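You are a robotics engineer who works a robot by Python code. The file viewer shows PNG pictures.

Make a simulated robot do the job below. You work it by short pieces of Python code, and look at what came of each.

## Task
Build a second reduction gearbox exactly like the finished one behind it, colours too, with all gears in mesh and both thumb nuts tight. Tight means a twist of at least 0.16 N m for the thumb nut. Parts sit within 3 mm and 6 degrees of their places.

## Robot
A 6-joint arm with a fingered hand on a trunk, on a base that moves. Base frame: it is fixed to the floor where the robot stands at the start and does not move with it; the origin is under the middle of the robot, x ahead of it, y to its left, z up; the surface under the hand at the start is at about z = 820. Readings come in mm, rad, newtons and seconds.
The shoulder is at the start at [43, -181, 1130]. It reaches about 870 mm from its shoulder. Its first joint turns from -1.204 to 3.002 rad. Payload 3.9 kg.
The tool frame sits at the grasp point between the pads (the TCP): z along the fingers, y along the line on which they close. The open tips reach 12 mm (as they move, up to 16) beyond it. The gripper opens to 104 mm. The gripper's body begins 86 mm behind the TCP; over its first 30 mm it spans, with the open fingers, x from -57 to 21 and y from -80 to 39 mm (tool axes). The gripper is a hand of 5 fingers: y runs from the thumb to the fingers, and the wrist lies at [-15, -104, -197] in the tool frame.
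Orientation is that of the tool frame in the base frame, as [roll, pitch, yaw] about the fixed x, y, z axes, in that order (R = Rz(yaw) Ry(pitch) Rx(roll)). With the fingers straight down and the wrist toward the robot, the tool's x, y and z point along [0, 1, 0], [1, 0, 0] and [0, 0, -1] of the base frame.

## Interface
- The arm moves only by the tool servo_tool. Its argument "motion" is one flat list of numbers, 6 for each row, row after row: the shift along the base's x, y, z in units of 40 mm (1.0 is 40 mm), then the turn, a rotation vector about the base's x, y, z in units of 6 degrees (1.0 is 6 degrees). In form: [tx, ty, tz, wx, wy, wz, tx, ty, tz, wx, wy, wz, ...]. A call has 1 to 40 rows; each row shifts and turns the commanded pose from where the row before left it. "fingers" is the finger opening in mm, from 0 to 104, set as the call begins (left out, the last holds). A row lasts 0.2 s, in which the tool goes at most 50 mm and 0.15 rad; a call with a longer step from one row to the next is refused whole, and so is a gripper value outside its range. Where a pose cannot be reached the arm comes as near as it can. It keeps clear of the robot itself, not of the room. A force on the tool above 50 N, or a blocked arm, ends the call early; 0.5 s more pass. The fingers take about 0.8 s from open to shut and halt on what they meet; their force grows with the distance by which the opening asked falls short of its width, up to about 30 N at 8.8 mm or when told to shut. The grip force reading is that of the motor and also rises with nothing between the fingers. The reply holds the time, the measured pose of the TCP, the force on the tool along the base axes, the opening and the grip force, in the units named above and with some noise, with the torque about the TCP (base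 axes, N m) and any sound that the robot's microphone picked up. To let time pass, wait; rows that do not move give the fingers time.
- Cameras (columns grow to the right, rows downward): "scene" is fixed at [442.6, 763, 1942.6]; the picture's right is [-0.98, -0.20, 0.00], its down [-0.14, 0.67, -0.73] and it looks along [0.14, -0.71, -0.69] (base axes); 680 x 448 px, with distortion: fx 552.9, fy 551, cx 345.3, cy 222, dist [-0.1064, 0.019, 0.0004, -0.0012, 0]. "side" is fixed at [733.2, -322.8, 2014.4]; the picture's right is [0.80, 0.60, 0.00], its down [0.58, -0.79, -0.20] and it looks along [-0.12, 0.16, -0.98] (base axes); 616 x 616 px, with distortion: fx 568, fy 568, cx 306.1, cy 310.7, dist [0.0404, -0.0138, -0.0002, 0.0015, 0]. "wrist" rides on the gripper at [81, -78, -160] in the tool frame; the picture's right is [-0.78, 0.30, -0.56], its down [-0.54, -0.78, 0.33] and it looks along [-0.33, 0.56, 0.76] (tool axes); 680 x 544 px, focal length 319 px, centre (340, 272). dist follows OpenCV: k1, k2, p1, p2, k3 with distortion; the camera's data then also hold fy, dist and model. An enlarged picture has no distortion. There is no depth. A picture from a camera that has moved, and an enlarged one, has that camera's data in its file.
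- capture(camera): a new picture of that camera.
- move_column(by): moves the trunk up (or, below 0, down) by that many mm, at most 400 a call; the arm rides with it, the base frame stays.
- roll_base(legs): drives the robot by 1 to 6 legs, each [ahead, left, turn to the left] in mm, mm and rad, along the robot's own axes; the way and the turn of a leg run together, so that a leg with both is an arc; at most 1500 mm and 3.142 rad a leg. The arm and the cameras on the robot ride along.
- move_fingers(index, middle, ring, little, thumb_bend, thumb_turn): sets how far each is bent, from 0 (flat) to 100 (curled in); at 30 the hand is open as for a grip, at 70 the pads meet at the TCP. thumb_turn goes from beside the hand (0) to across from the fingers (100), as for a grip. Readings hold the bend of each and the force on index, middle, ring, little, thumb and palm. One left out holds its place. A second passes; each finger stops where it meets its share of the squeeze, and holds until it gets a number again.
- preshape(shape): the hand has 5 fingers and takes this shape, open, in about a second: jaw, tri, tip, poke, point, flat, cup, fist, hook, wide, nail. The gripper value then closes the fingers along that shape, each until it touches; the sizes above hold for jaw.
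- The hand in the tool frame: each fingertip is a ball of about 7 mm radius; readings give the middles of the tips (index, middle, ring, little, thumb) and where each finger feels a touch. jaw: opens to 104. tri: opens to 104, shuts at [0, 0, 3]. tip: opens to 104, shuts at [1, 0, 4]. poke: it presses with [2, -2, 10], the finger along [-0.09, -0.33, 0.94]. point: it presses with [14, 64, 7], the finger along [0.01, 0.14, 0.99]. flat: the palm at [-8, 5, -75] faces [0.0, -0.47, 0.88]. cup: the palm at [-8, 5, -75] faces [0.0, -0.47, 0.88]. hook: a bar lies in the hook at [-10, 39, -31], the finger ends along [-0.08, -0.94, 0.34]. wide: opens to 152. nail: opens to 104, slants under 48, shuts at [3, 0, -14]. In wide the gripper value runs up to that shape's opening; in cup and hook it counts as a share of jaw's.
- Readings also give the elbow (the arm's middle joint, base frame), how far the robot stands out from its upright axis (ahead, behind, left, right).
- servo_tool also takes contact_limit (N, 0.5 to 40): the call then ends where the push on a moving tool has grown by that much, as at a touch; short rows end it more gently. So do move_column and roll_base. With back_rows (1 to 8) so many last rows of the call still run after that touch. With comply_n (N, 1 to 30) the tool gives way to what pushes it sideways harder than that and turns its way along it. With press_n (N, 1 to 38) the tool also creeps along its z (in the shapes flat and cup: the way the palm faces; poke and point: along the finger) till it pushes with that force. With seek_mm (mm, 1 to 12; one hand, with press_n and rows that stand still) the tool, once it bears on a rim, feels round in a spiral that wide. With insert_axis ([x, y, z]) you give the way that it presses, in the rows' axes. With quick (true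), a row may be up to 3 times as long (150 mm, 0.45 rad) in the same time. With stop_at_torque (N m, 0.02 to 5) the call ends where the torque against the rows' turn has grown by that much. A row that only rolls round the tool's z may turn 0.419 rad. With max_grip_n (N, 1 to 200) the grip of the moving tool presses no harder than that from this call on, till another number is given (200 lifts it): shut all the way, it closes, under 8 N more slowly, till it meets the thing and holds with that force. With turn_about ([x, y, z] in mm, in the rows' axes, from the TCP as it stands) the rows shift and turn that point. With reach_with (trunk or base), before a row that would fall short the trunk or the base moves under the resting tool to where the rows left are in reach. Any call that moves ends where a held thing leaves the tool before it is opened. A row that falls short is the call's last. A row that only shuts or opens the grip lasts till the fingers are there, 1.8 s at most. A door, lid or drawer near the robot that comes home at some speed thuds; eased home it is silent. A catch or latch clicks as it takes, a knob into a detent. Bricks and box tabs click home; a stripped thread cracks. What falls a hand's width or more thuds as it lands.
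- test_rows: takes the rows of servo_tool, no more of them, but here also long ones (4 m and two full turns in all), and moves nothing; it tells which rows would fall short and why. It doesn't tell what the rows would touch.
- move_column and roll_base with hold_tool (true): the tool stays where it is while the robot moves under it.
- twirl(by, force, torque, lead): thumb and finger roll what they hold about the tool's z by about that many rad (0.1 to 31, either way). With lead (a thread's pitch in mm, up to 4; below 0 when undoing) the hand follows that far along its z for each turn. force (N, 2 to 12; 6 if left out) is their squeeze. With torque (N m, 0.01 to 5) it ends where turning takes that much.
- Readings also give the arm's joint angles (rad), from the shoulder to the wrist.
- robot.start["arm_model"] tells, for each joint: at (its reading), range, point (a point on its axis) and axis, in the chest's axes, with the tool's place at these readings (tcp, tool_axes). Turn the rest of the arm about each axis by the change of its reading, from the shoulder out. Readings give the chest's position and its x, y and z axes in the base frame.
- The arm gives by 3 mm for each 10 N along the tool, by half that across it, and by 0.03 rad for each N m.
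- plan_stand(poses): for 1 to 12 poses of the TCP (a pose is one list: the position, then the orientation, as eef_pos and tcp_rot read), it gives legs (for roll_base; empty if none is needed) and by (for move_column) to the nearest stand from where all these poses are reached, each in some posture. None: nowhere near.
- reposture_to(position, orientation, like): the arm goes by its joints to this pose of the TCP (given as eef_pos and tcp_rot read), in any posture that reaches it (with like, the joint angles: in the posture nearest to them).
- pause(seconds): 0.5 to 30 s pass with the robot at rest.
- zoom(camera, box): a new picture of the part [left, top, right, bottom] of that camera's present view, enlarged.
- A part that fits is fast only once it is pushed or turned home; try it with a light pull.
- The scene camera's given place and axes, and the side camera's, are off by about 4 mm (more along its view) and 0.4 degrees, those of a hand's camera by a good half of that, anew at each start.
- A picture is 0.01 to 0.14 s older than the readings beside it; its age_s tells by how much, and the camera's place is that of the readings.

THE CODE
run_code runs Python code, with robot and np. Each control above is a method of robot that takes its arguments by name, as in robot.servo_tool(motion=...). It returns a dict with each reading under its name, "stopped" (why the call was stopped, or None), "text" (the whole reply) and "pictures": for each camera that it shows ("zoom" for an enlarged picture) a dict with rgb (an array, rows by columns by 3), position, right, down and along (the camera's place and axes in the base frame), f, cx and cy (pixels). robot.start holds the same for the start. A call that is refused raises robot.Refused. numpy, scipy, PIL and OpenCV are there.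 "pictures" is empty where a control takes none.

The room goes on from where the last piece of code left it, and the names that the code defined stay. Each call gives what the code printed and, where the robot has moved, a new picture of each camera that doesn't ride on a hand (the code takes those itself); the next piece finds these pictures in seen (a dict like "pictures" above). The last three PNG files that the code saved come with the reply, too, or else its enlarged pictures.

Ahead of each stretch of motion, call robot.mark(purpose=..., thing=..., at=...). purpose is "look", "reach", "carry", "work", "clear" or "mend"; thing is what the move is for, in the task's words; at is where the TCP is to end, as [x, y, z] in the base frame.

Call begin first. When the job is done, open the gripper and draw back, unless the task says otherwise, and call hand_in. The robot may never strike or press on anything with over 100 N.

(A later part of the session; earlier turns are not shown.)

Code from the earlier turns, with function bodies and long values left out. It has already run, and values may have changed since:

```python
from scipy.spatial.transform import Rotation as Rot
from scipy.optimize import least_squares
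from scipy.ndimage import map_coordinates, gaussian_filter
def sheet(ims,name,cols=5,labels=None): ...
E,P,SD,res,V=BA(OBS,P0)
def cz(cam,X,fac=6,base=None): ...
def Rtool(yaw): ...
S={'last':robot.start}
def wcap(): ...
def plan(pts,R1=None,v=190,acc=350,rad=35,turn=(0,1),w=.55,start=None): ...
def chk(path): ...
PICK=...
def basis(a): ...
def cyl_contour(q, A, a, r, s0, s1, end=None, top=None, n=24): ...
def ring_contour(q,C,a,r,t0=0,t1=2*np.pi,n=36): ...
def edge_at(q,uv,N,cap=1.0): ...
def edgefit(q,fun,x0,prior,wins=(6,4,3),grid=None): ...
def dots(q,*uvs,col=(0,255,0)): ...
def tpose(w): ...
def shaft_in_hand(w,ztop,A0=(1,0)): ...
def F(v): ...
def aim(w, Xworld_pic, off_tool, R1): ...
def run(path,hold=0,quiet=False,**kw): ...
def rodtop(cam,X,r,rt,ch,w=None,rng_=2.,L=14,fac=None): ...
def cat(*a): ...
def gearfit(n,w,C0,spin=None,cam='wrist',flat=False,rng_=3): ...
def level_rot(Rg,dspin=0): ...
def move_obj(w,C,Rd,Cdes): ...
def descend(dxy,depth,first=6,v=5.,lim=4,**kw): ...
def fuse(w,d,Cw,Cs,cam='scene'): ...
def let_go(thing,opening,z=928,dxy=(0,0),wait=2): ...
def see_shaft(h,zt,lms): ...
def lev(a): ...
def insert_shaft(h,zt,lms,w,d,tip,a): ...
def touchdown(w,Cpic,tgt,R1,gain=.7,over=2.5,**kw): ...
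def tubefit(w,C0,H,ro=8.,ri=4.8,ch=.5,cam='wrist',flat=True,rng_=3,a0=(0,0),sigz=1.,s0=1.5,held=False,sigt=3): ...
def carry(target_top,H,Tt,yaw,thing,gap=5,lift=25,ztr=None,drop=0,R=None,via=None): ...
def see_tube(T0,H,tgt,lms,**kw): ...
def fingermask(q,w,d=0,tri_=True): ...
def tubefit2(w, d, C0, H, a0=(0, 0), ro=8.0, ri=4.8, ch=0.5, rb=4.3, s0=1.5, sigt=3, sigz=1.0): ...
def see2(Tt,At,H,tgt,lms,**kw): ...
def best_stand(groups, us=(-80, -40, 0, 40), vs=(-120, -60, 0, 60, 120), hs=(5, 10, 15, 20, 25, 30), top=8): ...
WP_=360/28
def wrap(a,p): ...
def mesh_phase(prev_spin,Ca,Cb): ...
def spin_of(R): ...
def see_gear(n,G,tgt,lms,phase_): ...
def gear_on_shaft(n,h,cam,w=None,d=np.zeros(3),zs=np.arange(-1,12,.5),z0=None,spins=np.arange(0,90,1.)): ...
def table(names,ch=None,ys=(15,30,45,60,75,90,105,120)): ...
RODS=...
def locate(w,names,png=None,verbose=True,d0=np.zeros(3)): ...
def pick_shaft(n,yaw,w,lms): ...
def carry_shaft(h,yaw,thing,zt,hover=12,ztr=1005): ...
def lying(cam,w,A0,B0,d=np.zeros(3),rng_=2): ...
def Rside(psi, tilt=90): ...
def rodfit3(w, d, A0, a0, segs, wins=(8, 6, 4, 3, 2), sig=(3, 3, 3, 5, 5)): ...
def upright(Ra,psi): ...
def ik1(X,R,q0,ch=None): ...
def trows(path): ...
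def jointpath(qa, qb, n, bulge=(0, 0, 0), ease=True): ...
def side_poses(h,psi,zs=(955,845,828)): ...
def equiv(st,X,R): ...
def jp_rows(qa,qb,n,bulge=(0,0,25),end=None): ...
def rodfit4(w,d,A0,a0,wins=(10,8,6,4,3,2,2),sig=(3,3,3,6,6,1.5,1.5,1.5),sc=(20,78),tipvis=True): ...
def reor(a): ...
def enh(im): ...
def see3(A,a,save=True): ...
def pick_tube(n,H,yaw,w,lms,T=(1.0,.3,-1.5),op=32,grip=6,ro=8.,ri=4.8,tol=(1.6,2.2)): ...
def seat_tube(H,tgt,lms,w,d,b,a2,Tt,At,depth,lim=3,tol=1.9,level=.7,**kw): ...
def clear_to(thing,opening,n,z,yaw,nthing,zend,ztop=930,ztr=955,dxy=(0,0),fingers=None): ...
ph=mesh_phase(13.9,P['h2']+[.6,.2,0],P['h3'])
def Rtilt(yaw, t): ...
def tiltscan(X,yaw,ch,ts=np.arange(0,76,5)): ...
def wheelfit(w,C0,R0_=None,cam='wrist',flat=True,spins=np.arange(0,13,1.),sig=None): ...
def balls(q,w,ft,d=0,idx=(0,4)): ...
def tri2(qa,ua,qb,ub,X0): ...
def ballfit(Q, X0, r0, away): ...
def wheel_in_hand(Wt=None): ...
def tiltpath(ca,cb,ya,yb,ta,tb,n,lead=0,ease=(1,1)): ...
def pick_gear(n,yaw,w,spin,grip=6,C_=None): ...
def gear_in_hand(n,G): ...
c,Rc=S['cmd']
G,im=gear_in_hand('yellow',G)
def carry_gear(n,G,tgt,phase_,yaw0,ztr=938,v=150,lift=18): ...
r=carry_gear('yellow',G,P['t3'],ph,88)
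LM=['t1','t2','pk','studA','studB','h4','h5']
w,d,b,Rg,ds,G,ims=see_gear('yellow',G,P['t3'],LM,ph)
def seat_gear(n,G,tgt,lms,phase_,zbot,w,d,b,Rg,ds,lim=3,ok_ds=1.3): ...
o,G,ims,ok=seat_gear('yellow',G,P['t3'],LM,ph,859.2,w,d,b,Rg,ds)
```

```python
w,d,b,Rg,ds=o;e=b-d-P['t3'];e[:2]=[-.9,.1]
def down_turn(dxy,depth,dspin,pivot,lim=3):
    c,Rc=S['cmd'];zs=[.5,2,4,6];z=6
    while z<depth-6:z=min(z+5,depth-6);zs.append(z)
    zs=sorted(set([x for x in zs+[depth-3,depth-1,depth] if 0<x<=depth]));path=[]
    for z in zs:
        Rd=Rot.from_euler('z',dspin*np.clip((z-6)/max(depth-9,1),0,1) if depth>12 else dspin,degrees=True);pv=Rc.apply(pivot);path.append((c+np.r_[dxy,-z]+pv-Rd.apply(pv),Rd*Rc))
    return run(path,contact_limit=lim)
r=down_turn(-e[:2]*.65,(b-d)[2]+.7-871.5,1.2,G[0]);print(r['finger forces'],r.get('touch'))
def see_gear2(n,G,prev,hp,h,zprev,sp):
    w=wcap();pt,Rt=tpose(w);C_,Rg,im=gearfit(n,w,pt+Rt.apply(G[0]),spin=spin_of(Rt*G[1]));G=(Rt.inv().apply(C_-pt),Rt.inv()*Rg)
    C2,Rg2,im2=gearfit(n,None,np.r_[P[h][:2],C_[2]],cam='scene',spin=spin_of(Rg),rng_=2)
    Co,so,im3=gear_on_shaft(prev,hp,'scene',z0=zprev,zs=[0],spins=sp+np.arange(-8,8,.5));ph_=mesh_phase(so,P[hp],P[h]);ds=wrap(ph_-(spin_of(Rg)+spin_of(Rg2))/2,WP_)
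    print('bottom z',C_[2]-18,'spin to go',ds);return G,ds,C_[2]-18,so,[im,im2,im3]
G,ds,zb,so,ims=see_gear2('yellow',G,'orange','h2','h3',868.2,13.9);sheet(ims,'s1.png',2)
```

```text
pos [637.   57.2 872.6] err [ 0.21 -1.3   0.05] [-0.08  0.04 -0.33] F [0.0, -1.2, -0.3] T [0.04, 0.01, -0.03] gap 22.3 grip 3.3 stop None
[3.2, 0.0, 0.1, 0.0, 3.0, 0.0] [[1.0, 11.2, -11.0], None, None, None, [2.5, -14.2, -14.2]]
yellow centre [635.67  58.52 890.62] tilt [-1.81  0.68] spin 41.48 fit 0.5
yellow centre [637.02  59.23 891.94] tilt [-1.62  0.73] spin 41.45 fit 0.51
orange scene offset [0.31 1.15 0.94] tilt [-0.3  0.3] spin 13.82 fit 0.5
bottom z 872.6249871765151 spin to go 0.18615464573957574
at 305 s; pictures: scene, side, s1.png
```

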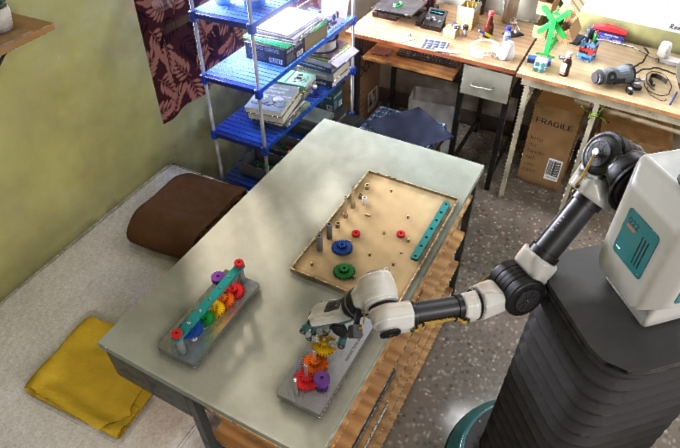

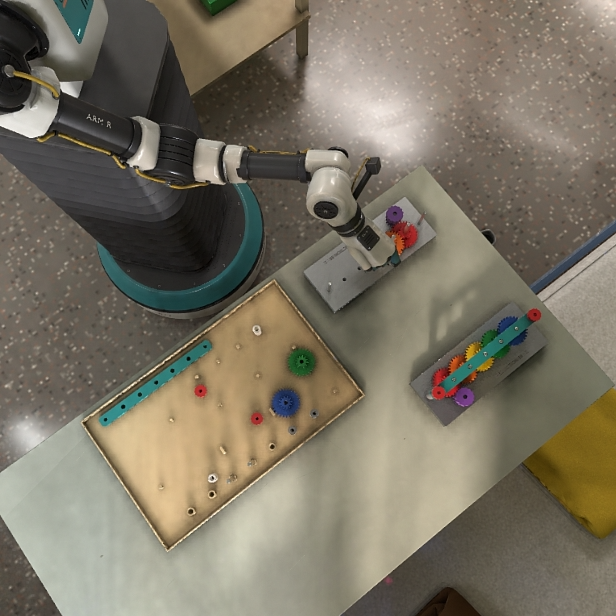

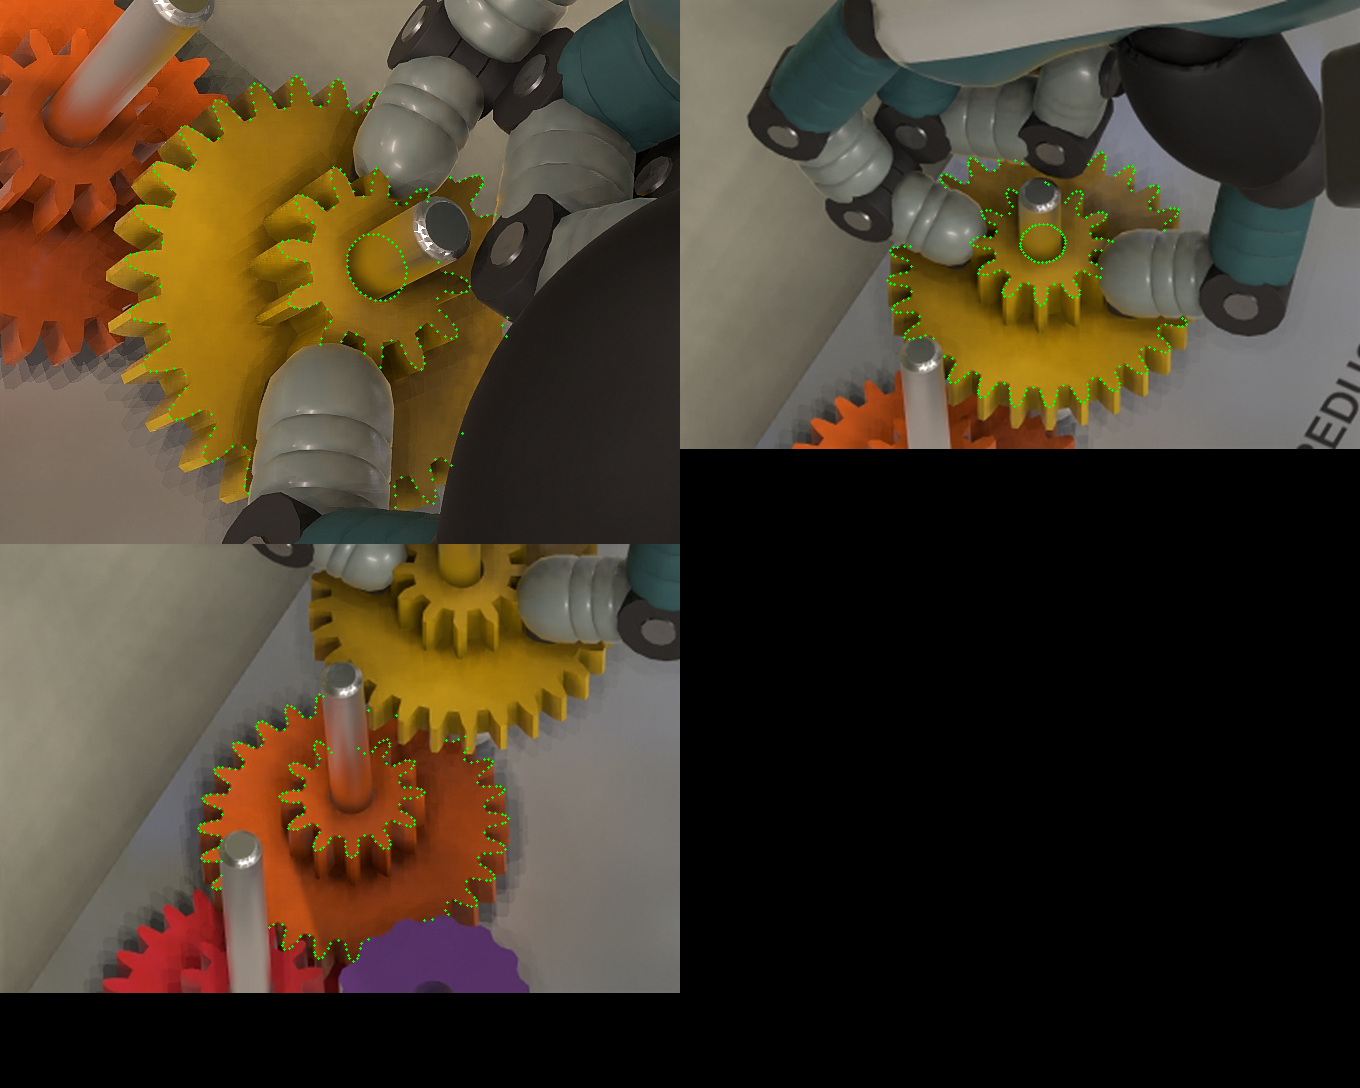

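```python
r=descend(np.array([1.0,-.2]),zb-859.2+2,lim=3,v=3);print(r['finger forces'],r.get('touch'))
G,ds,zb,so,ims=see_gear2('yellow',G,'orange','h2','h3',868.2,so);sheet(ims,'s1.png',2)
```

```text
pos [637.9  55.8 859. ] err [ 0.11 -2.5   1.88] [-0.08  0.04 -0.33] F [-0.3, -0.4, -0.5] T [0.0, 0.01, 0.01] gap 20.9 grip 5.8 stop stopped in row 9: the force on the tool changed by as much as was asked; the commanded pose now lies on the row's line, as far along as the tool got
[6.2, 0.0, 0.0, 0.1, 7.2, 0.0] [[1.1, 12.6, -10.2], None, None, None, [2.7, -15.1, -10.3]]
yellow centre [636.7   58.77 877.25] tilt [-0.57  0.  ] spin 40.09 fit 0.51
yellow centre [637.97  58.76 878.24] tilt [-0.32  0.31] spin 40.14 fit 0.53
orange scene offset [0.17 0.85 0.44] tilt [-0.23  0.36] spin 13.31 fit 0.5
bottom z 859.2549788828937 spin to go 1.757317619098691
at 308 s; pictures: scene, side, s1.png
```

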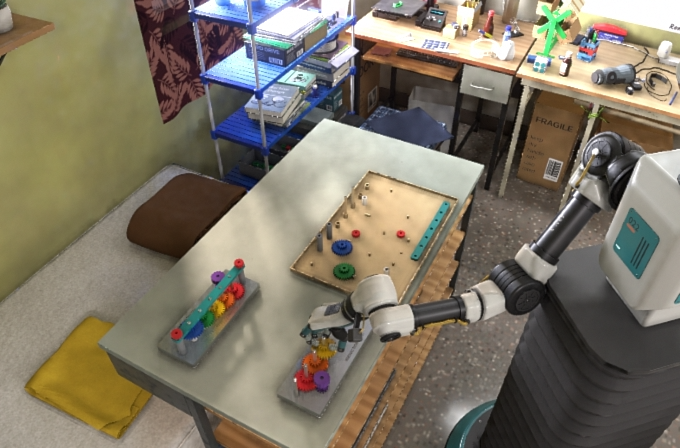

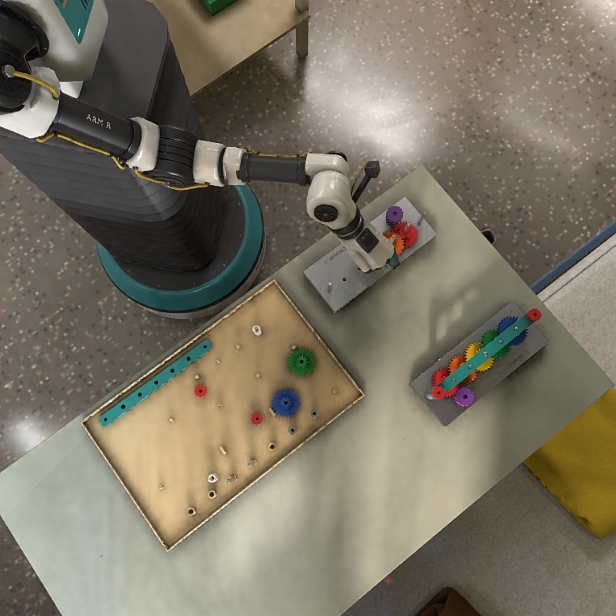

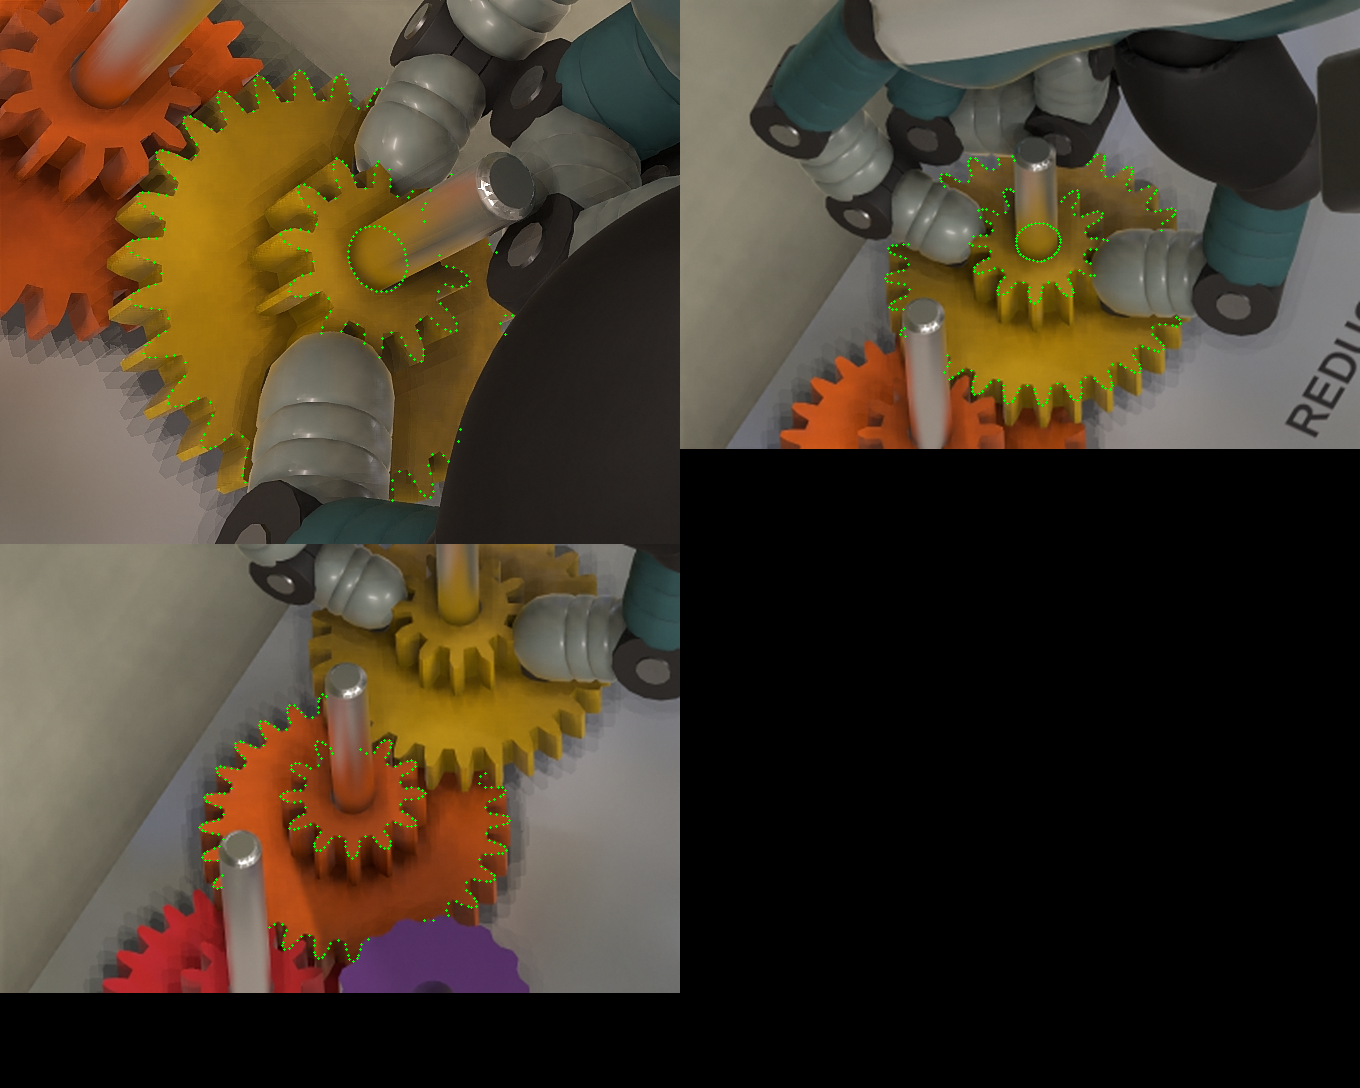

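```python
PICK.update(s3=(880,985),s4=(880,985),green=(824,935),blue=(824,935),sp3=(830,935),sp4=(835,935),h4=(860,985),h5=(860,985))
table(['s3','s4','sp3','sp4','green','blue','post1','post2','nut1','h4','h5','studB','studA'])
print(P['s3'],P['s4'],P['sp3'],P['s2'])
```

```text
(15, 30, 45, 60, 75, 90, 105, 120)
s3      [ 0.17  0.22  0.21  0.17  0.14  0.12  0.13 -0.1 ]
s4      [0.18 0.24 0.25 0.23 0.2  0.17 0.17 0.11]
sp3     [ 0.18  0.22  0.19  0.14  0.1   0.09  0.11 -0.1 ]
sp4     [-0.1   0.09  0.19  0.3   0.26  0.21  0.17  0.13]
green   [0.19 0.28 0.37 0.41 0.4  0.37 0.35 0.33]
blue    [0.22 0.29 0.33 0.36 0.34 0.31 0.29 0.25]
post1   [-0.1   0.17  0.24  0.28  0.3   0.29  0.25  0.19]
post2   [0.12 0.22 0.27 0.3  0.3  0.28 0.24 0.18]
nut1    [0.21 0.32 0.29 0.26 0.21 0.17 0.15 0.16]
h4      [0.06 0.17 0.17 0.18 0.21 0.25 0.31 0.39]
h5      [0.07 0.18 0.22 0.23 0.27 0.32 0.39 0.43]
studB   [0.02 0.13 0.24 0.3  0.35 0.38 0.39 0.39]
studA   [-0.1  -0.1  -0.1  -0.1  -0.1  -0.1   0.04  0.08]
[ 675.7  -480.9   905.39] [ 688.37 -433.1   905.39] [ 643.77 -503.28  852.15] [ 661.32 -528.7   905.37]
at 308 s; pictures: none, as the robot has not moved
```

```python
def rise_and_go(thing,opening,zclear,n,z,yaw,nthing,zend,ztr=None,wait=1,first=8):
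    c,Rc=S['cmd'];g=np.r_[P[n][:2],z]+np.r_[S['offt'][:2],0];ztr=ztr or max(zclear+18,z+8)
    robot.mark(purpose='clear',thing=thing,at=F(np.r_[c[:2],zclear]))
    run([(c,Rc)]*wait+plan([np.r_[c[:2],zclear]],v=100),fingers=opening)
    return goto_pick2(n,z,yaw,nthing,zend,ztr=ztr)
def goto_pick2(n,z,yaw,thing,zend,fingers=None,ztr=940,v=200):
    c,Rc=S['cmd'];g=np.r_[P[n][:2],z]+np.r_[S['offt'][:2],0]
    robot.mark(purpose='reach',thing=thing,at=F(np.r_[P[n][:2],zend]))
    u=(c-g)[:2]/np.linalg.norm((c-g)[:2])
    path=plan([np.r_[c[:2]-u*25,ztr],np.r_[g[:2]+u*15,ztr],g],yaw,rad=[25,min(40,max(ztr-z,10))],turn=(.06,.9),v=v);assert chk(path)
    return run(path,**({} if fingers is None else dict(fingers=fingers)))
S['offt']=np.array([-1.,0,0])
c,Rc=S['cmd'];robot.mark(purpose='clear',thing='yellow gear',at=F(np.r_[c[:2],922]))
r=run([(c,Rc)]+plan([np.r_[c[:2],922]],v=100),fingers=34)
SN=np.array([4.9,-2.3,-24.])
P['_s']=P['s3']-Rtool(45).apply(SN*[1,1,0])
r=goto_pick2('_s',918,45,'fourth shaft',881,fingers=20,ztr=940)
Cy_,sy,im=gear_on_shaft('yellow','h3','side',z0=877.2,zs=[0],spins=np.arange(34,46,.5));Cy2,sy2,im2=gear_on_shaft('yellow','h3','scene',z0=877.2,zs=[0],spins=np.arange(34,46,.5))
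for n in('t1','t2','t3'):
    a_=rodtop('side',P[n],*RODS[n])[0];b_=rodtop('scene',P[n],*RODS[n])[0];P[n]=(a_+b_)/2;print(n,a_-P['h'+n[1]],b_-P['h'+n[1]])
w=wcap();sheet([im,im2,w['rgb']],'s1.png',2)
```

```text
pos [636.   57.3 923.1] err [-1.9  1.5  1.1] [-0.08  0.04 -0.33] F [-0.2, 0.0, 0.1] T [0.0, 0.0, -0.04] gap 32.9 grip 0.0 stop None
err 0.000 sm 0.23 mg 0.23 dq 0.09 elz 1013 q [ 0.29  0.87  1.16  0.29 -1.21  1.02]
pos [ 669.9 -487.4  918.1] err [-2.96 -1.41  0.1 ] [-0.06  0.19 -0.25] F [-0.8, 0.9, -0.5] T [0.02, 0.0, 0.02] gap 19.5 grip 0.1 stop None
yellow side offset [ 0.48 -2.2   5.42] tilt [ 0.08 -0.3 ] spin 40.01 fit 0.49
yellow scene offset [-0.79  1.53  2.04] tilt [-0.21  0.42] spin 40.07 fit 0.47
t1 [-0.34  0.42 65.82] [-0.63  0.29 65.82]
t2 [ 0.59  0.2  65.82] [ 0.41  0.14 65.82]
t3 [ 0.11  0.   65.84] [-0.17 -0.11 65.84]
at 314 s; pictures: scene, side, s1.png
```

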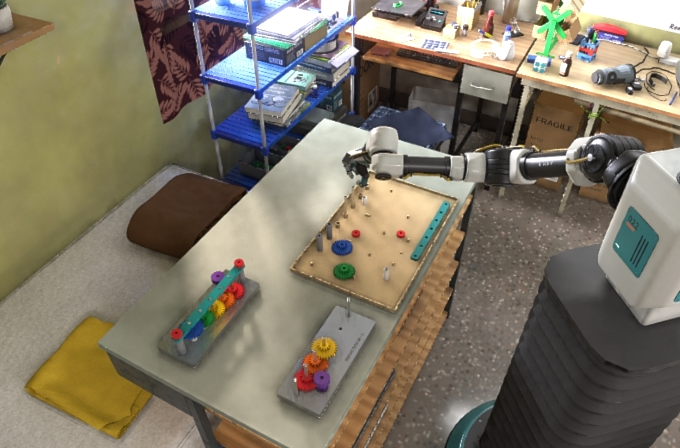

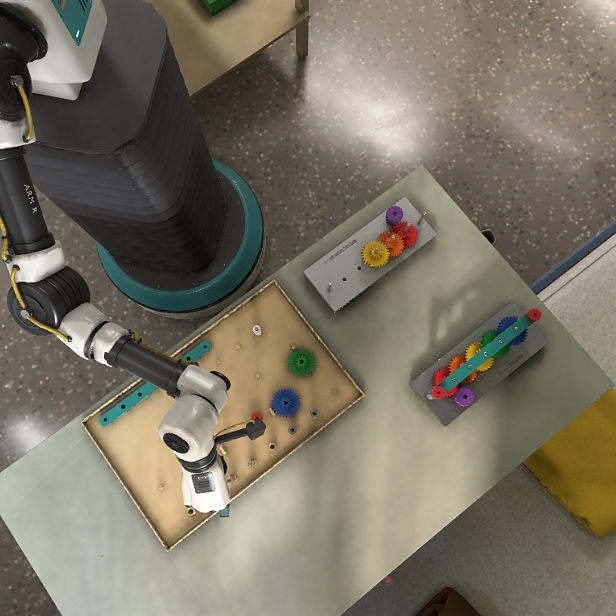

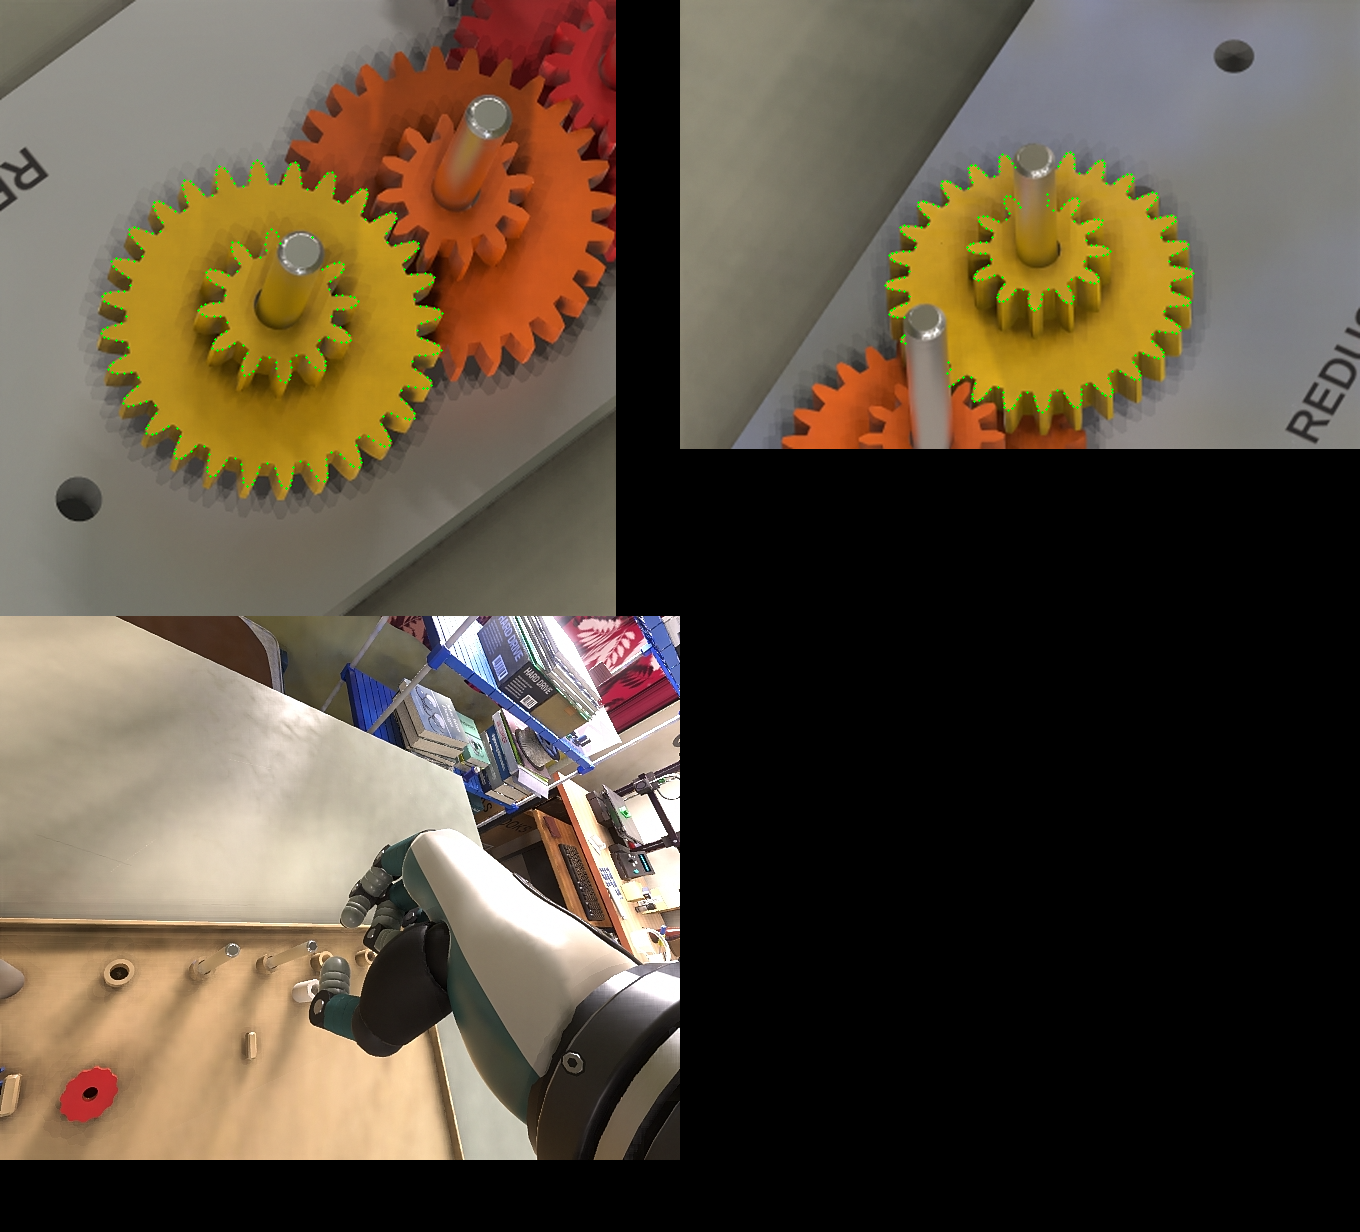

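```python
SPIN={'yellow':40.05}
def pick_shaft(n,yaw,w,lms,grip=5):
    R1=Rtool(yaw);offs=[]
    def meas(w,d=None):
        if d is None:d=locate(w,lms)
        C_,e,im,q=rodtop('wrist',P[n]+d,4,2.75,1.25,w,rng_=3);pt,Rt=tpose(w);t=Rt.inv().apply(C_-pt);print('top in tool',t,round(e,2))
        offs.append(aim(w,C_,SN,R1));return t,pt-d,im
    meas(w);g=offs[0];path=plan([g+[0,0,20],g],R1,v=70,acc=200,rad=10);assert chk(path);run(path,hold=1)
    for k in range(2):
        t,tp_,im=meas(wcap())
        if abs(t[0]-SN[0])<1.3 and abs(t[1]-SN[1])<2.2:break
        if k==1:return None,im
        g=np.r_[np.average(offs,0,[.5]+[1]*(len(offs)-1))[:2],S['cmd'][0][2]];run([(g,R1)],hold=1)
    r=run([],hold=4,fingers=0,max_grip_n=grip);print(r['finger forces'],r['touch'],r['fingertips']);return t,im
t,im=pick_shaft('s3',45,w,['s3','s4','nut1','sp3'])
w=wcap();pt,Rt=tpose(w);sheet([cz('wrist',pt+Rt.apply([5,-2,0]),5,w)['rgb'],cz('scene',pt+[0,0,5],14)['rgb']],'s1.png',2)
```

```text
locate [ 1.29 -0.1  -0.98] ['nut1', 's3', 's4'] res [-0.11  0.01  0.22  0.08  0.08 -0.1 ]
top in tool [ 9.96 -0.08 12.64] 0.05
err 0.000 sm 0.24 mg 0.80 dq 0.06 elz 1088 q [ 0.35  0.79  1.03  0.2  -1.11  1.  ]
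pos [ 676.2 -484.5  879.2] err [-1.85 -0.47 -2.16] [-0.06  0.19 -0.25] F [-0.5, 0.4, 0.4] T [0.02, -0.01, 0.01] gap 19.5 grip 0.1 stop None
locate [-0.22  2.07  0.22] ['nut1', 's3', 's4'] res [-0.01  0.    0.05  0.   -0.01 -0.02]
top in tool [  3.37  -3.3  -25.09] 0.5
pos [ 676.1 -485.1  880.3] err [-0.83 -0.78 -1.06] [-0.15  0.1  -0.25] F [-0.2, -0.1, -0.3] T [-0.01, 0.01, -0.04] gap 19.5 grip 0.0 stop None
locate [ 1.32 -0.62 -0.4 ] ['nut1', 's3', 's4'] res [-0.05  0.01  0.1   0.04  0.02 -0.06]
top in tool [  3.87  -2.78 -24.88] 1.0
pos [ 676.1 -485.2  880.2] err [-0.83 -0.88 -1.16] [-0.15  0.1  -0.25] F [-0.12, 0.05, -0.01] T [0.03, 0.02, 0.0] gap 4.0 grip 4.3 stop None
[3.3, 0.0, 0.1, 0.0, 2.9, 0.0] [[1.7, 0.3, -10.0], None, None, None, [1.7, -7.2, -15.2]] [[3.3, 7.1, -14.0], [-8.0, -3.1, -54.3], [-24.7, -6.2, -62.5], [-36.5, -6.9, -68.5], [3.0, -12.7, -15.6]]
at 318 s; pictures: scene, side, s1.png
```

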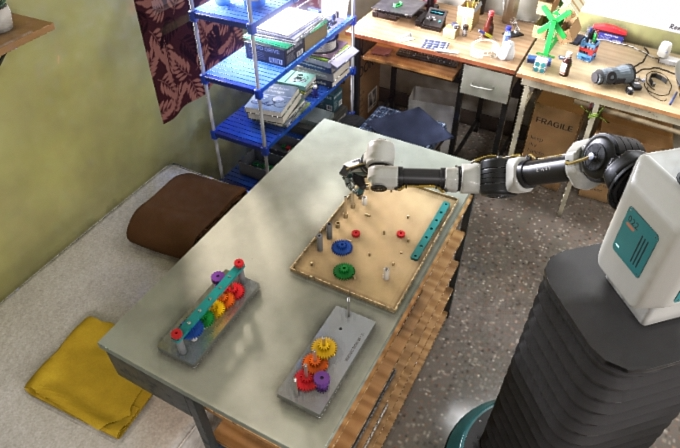

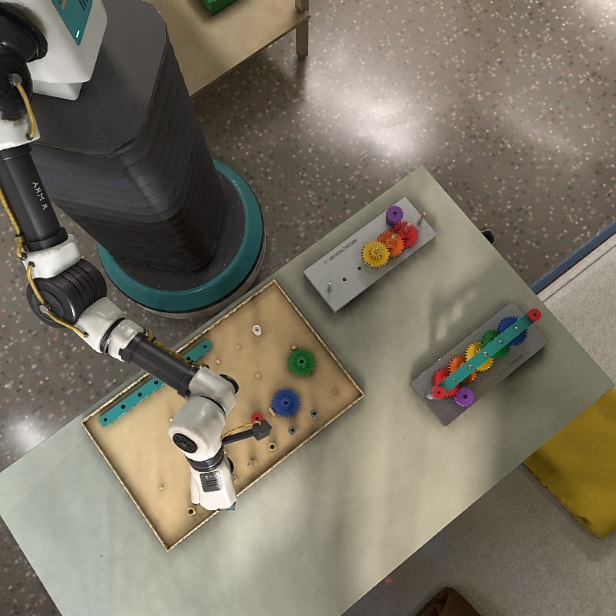

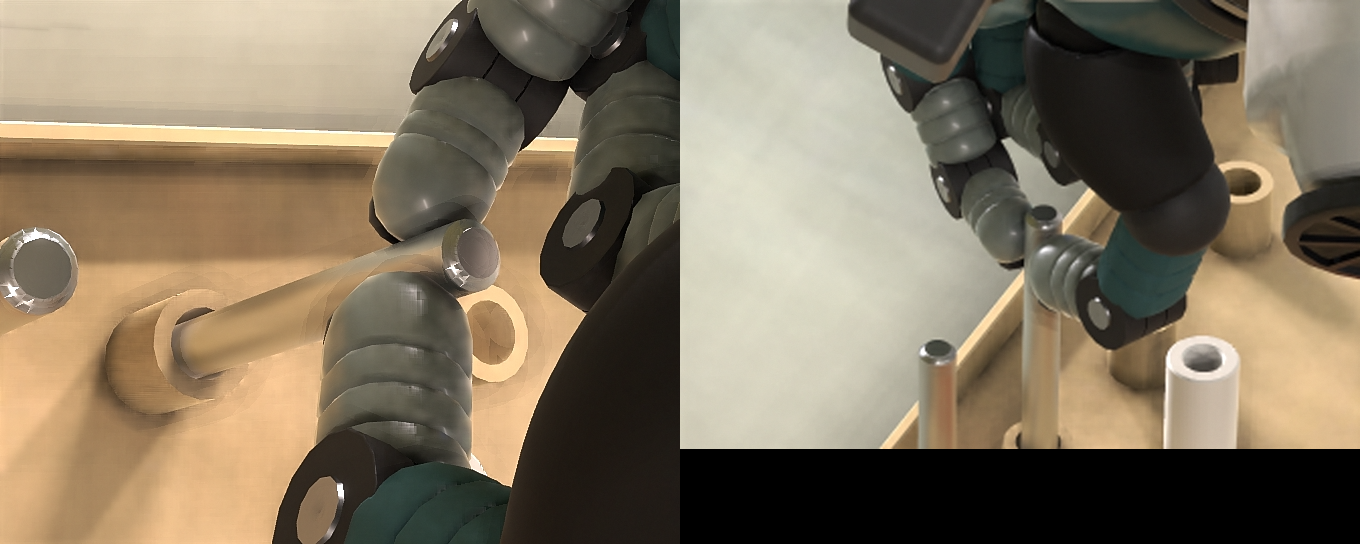

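```python
def shaft_top(zt,A0):
    w=wcap();p,R=tpose(w);A0=np.array(A0,float);q=cz('wrist',p+R.apply([4,-2,zt+20]),6,w);dn=R.apply([0,0,1.])
    f1=lambda x:ring_contour(q,p+R.apply([x[0],x[1],zt]),dn,2.75)
    x1,e1,uv1=edgefit(q,f1,A0,lambda y:[0],grid=[A0+[a,b] for a in np.arange(-3,3.1,.2) for b in np.arange(-3,3.1,.2)],wins=(3,2));print('top',x1,round(e1,2));return x1,dots(q,uv1)
zt=t[2];x0,im0=shaft_top(zt,t[:2])
c,Rc=S['cmd'];robot.mark(purpose='carry',thing='fourth shaft',at=F(np.r_[P['h4'][:2],883]))
r=run(plan([c+[0,0,13]],v=35,acc=100),hold=1);print(r['finger forces'],r.get('touch'),r['fingertips'])
x1,im=shaft_top(zt,x0);sheet([im0,im],'s1.png',2)
```

```text
top [ 3.58 -3.2 ] 0.51
pos [ 676.8 -482.9  896. ] err [-0.13  1.42  1.64] [-0.15  0.1  -0.25] F [0.4, 0.2, -0.4] T [0.01, -0.01, 0.0] gap 3.7 grip 4.9 stop None
[3.9, 0.0, 0.0, 0.1, 3.5, 0.0] [[1.6, 1.1, -9.9], None, None, None, [1.0, -7.7, -13.9]] [[3.3, 7.1, -14.0], [-8.2, -2.4, -56.9], [-24.9, -4.4, -62.7], [-37.0, -7.0, -68.8], [2.4, -13.2, -14.7]]
top [ 3.55 -3.49] 0.07
at 319 s; pictures: scene, side, s1.png
```

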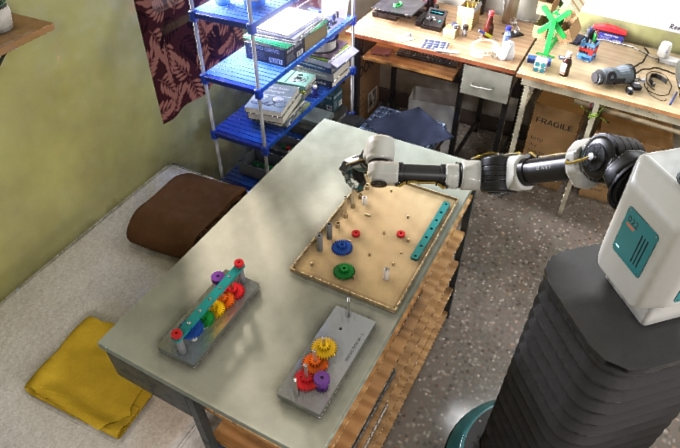

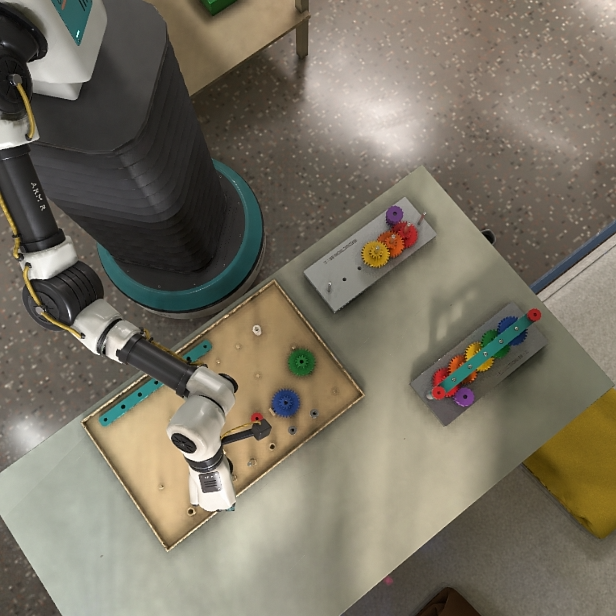

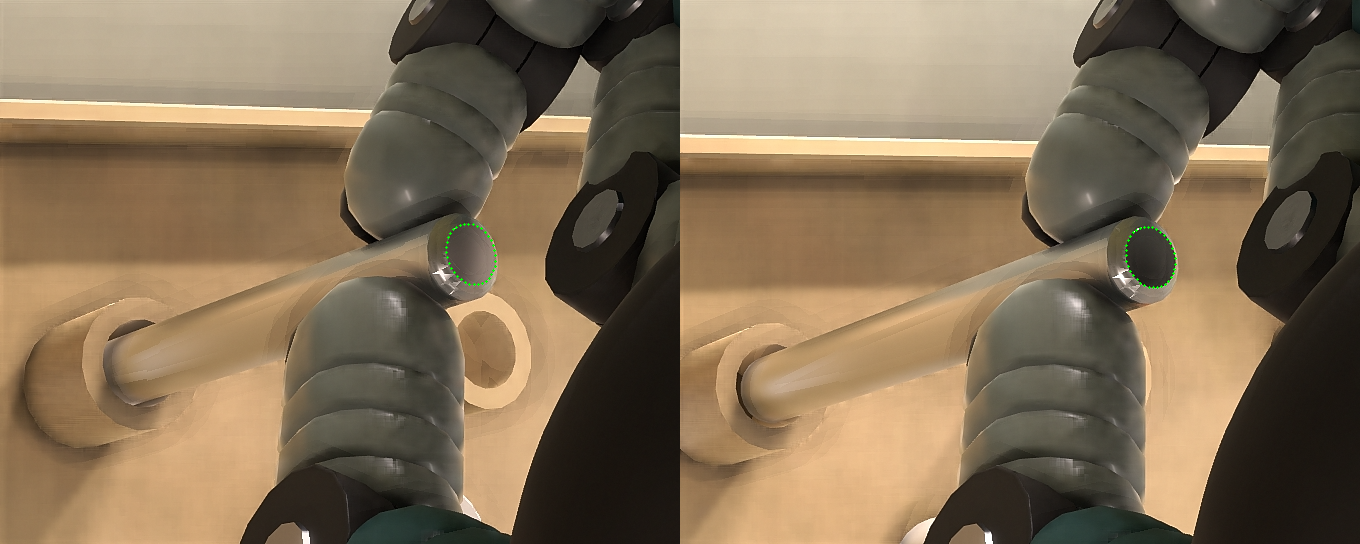

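```python
def carry_shaft(h,yaw,zt,hover=32,ztr=980):
    c,Rc=S['cmd'];Rp=Rtool(yaw);g=P[h]+[0,0,hover]-Rp.apply([3.6,-3.4,zt+80])+S['off']
    path=plan([np.r_[c[:2],ztr],np.r_[g[:2],ztr],g],Rp,rad=[40,40],turn=(.12,.85),v=160,acc=220)
    assert chk(path);r=run(path,hold=1);print(r['finger forces'],r.get('touch'));return r
def shaftfit(w,d,zt,A0,tipvis=True):
    # wrist view, then a joint fit with the scene view
    A,B,im=shaft_in_hand(w,zt,A0);pt,Rt=tpose(w);A0_=pt+Rt.apply(A)-d;a0,e1,e2=basis(Rt.apply(B-A)/80)
    qw=cz('wrist',A0_+35*a0+d,5,w);qw['position']=qw['position']-d;qs=cz('scene',A0_+40*a0,11);Q={'w':qw,'s':qs}
    def pose_(x):a=a0+np.radians(x[3])*e1+np.radians(x[4])*e2;return A0_+x[:3],a/np.linalg.norm(a)
    def fa(c,x):
        A,a=pose_(x);q=Q[c];L=[ring_contour(q,A,a,2.75,n=24),cyl_contour(q,A,a,4.,38 if c=='w' else 24,77 if c=='w' or tipvis else 55,78.75 if c=='w' or tipvis else None,n=20)]
        return np.vstack([l[0] for l in L]),np.vstack([l[1] for l in L])
    x=np.zeros(5)
    for wn in(6,4,3,2):
        T_=[]
        for c,q in Q.items():
            uv,N=fa(c,x);s=np.arange(-wn,wn+.1,.5);g=gaussian_filter(edge_at(q,uv[:,None]+s[None,:,None]*N[:,None],N[:,None]),(0,1.5));T_.append((c,uv+s[g.argmax(1)][:,None]*N,N,np.minimum(g.max(1)/.5,1)))
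        sol=least_squares(lambda y:np.concatenate([((fa(c,y)[0]-tg)*N).sum(1)*wt for c,tg,N,wt in T_]+[y/np.array([2,2,1,3,3])]),x,loss='cauchy',f_scale=1.);x=sol.x
    A2,a2=pose_(x);return pt+Rt.apply(B)-d,A2+80*a2,-a2,Rt.inv().apply(A2+d-pt),[dots(Q[c],fa(c,x)[0]) for c in Q]
def see_shaft(h,zt,lms,A0,**kw):
    w=wcap();d=locate(w,lms);tw,tip,a,At,ims=shaftfit(w,d,zt,A0,**kw)
    print('tip - hole: wrist',tw-P[h],'joint',tip-P[h],'lean',np.degrees(a[:2]),'top in tool',At,'cmd-true',S['cmd'][0]-tpose(w)[0]+d);return w,d,tip,a,At,ims
S['off']=np.array([-3.,2.5,.8])
r=carry_shaft('h4',90,zt)
LM=['t1','t2','t3','pk','studA','studB','h5']
w,d,tip,a,At,ims=see_shaft('h4',zt,LM,x1);sheet(ims,'s1.png',2)
```

```text
err 0.000 sm 0.22 mg 0.25 dq 0.11 elz 1022 q [ 0.54 -0.15  1.41 -0.42 -1.35  0.45]
pos [628.2  19.5 930.4] err [0.37 1.16 1.3 ] [-0.29  0.15 -0.5 ] F [0.0, 0.2, -0.1] T [0.0, 0.02, -0.01] gap 3.5 grip 4.8 stop None
[3.3, 0.0, 0.0, 0.1, 3.1, 0.0] [[1.6, 0.8, -11.5], None, None, None, [0.7, -6.3, -15.3]]
locate [-2.92  1.47  0.46] ['pk', 'h5', 't1', 't2'] res [-0.12 -0.08  0.12 -0.03 -0.07  0.21  0.07  0.14]
top [  3.    -2.84 -24.88] tip [ 7.43 -9.25 54.74] lean deg [ 3.17 -4.59] fit 0.74 0.57
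tip - hole: wrist [-6.    5.41 34.4 ] joint [-6.37  5.8  35.99] lean [ 4.5 -2.5] top in tool [  3.9   -3.63 -26.53] cmd-true [-2.99  0.69 -1.23]
at 324 s; pictures: scene, side, s1.png
```

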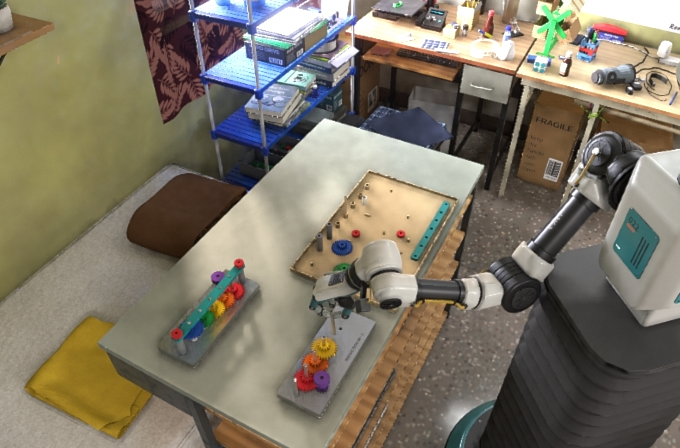

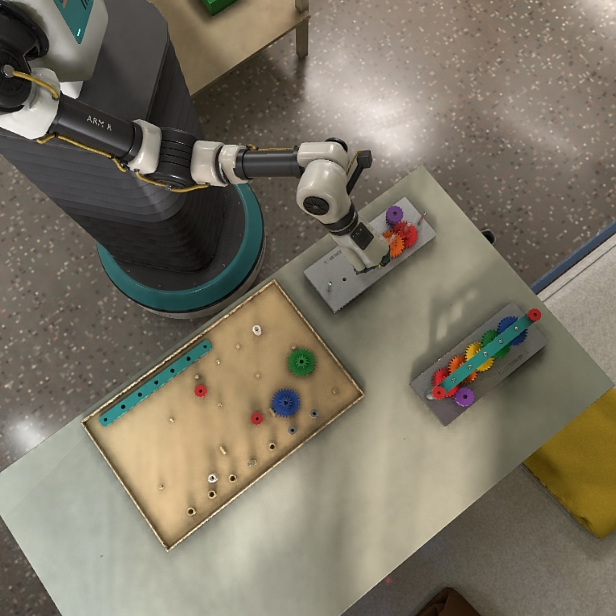

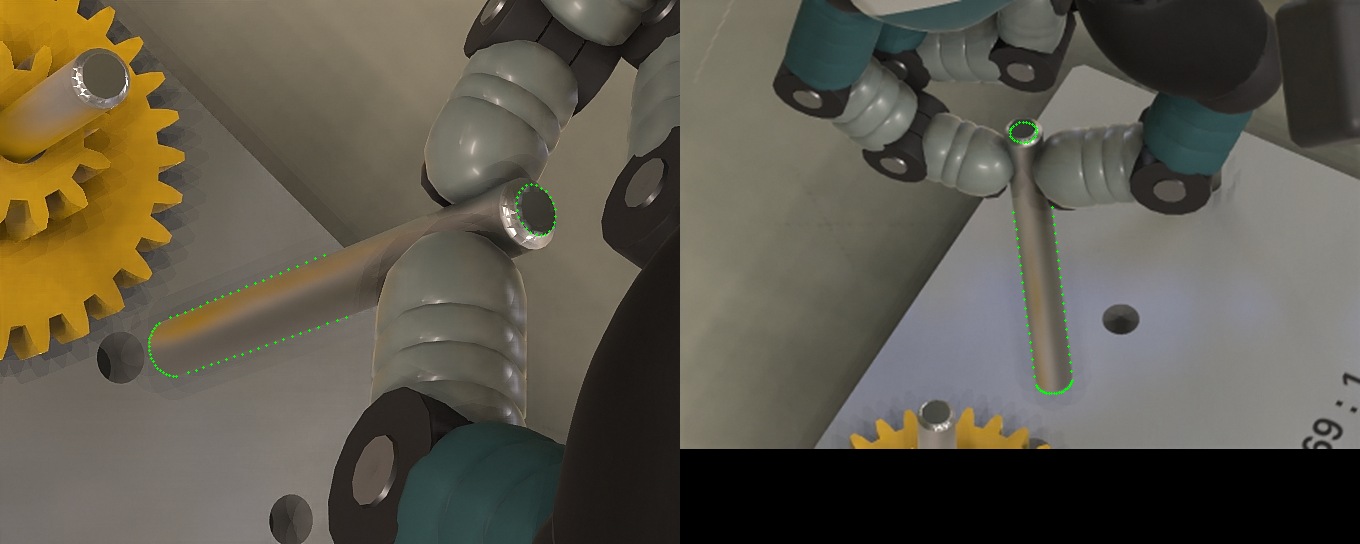

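```python
zt=-26.
Rd=Rot.from_rotvec(lev(a).as_rotvec()*.8);g,Rn=move_obj(w,tip+d,Rd,P['h4']+d+[0,0,3.]);path=plan([g+[0,0,18],g],Rn,v=50,acc=110,rad=12,turn=(0,.55));assert chk(path)
r=run(path,hold=1);print(r['finger forces'],r.get('touch'))
w,d,tip,a,At,ims=see_shaft('h4',zt,LM,At[:2],tipvis=False);sheet(ims,'s1.png',2)
```

```text
err 0.000 sm 0.43 mg 0.25 dq 0.05 elz 1018 q [ 0.47 -0.15  1.36 -0.49 -1.21  0.48]
pos [630.1  14.  897.8] err [-0.74 -0.41  0.95] [ 0.11  0.02 -0.38] F [0.1, 0.4, 0.1] T [0.01, -0.01, -0.02] gap 3.5 grip 5.5 stop None
[3.2, 0.0, 0.0, 0.0, 3.1, 0.0] [[1.6, 0.8, -13.5], None, None, None, [1.4, -5.9, -15.0]]
locate [-2.35  1.19  0.01] ['pk', 't1', 't2'] res [-0.05 -0.09  0.01  0.18  0.14  0.07]
top [  3.66  -3.52 -26.  ] tip [ 8.09 -9.85 53.63] lean deg [ 3.17 -4.54] fit 0.98 0.47
tip - hole: wrist [-1.04  0.05  1.49] joint [-0.96 -0.01  1.22] lean [ 1.13 -1.51] top in tool [  3.3   -3.18 -25.68] cmd-true [-1.98  1.26 -0.19]
at 325 s; pictures: scene, side, s1.png
```

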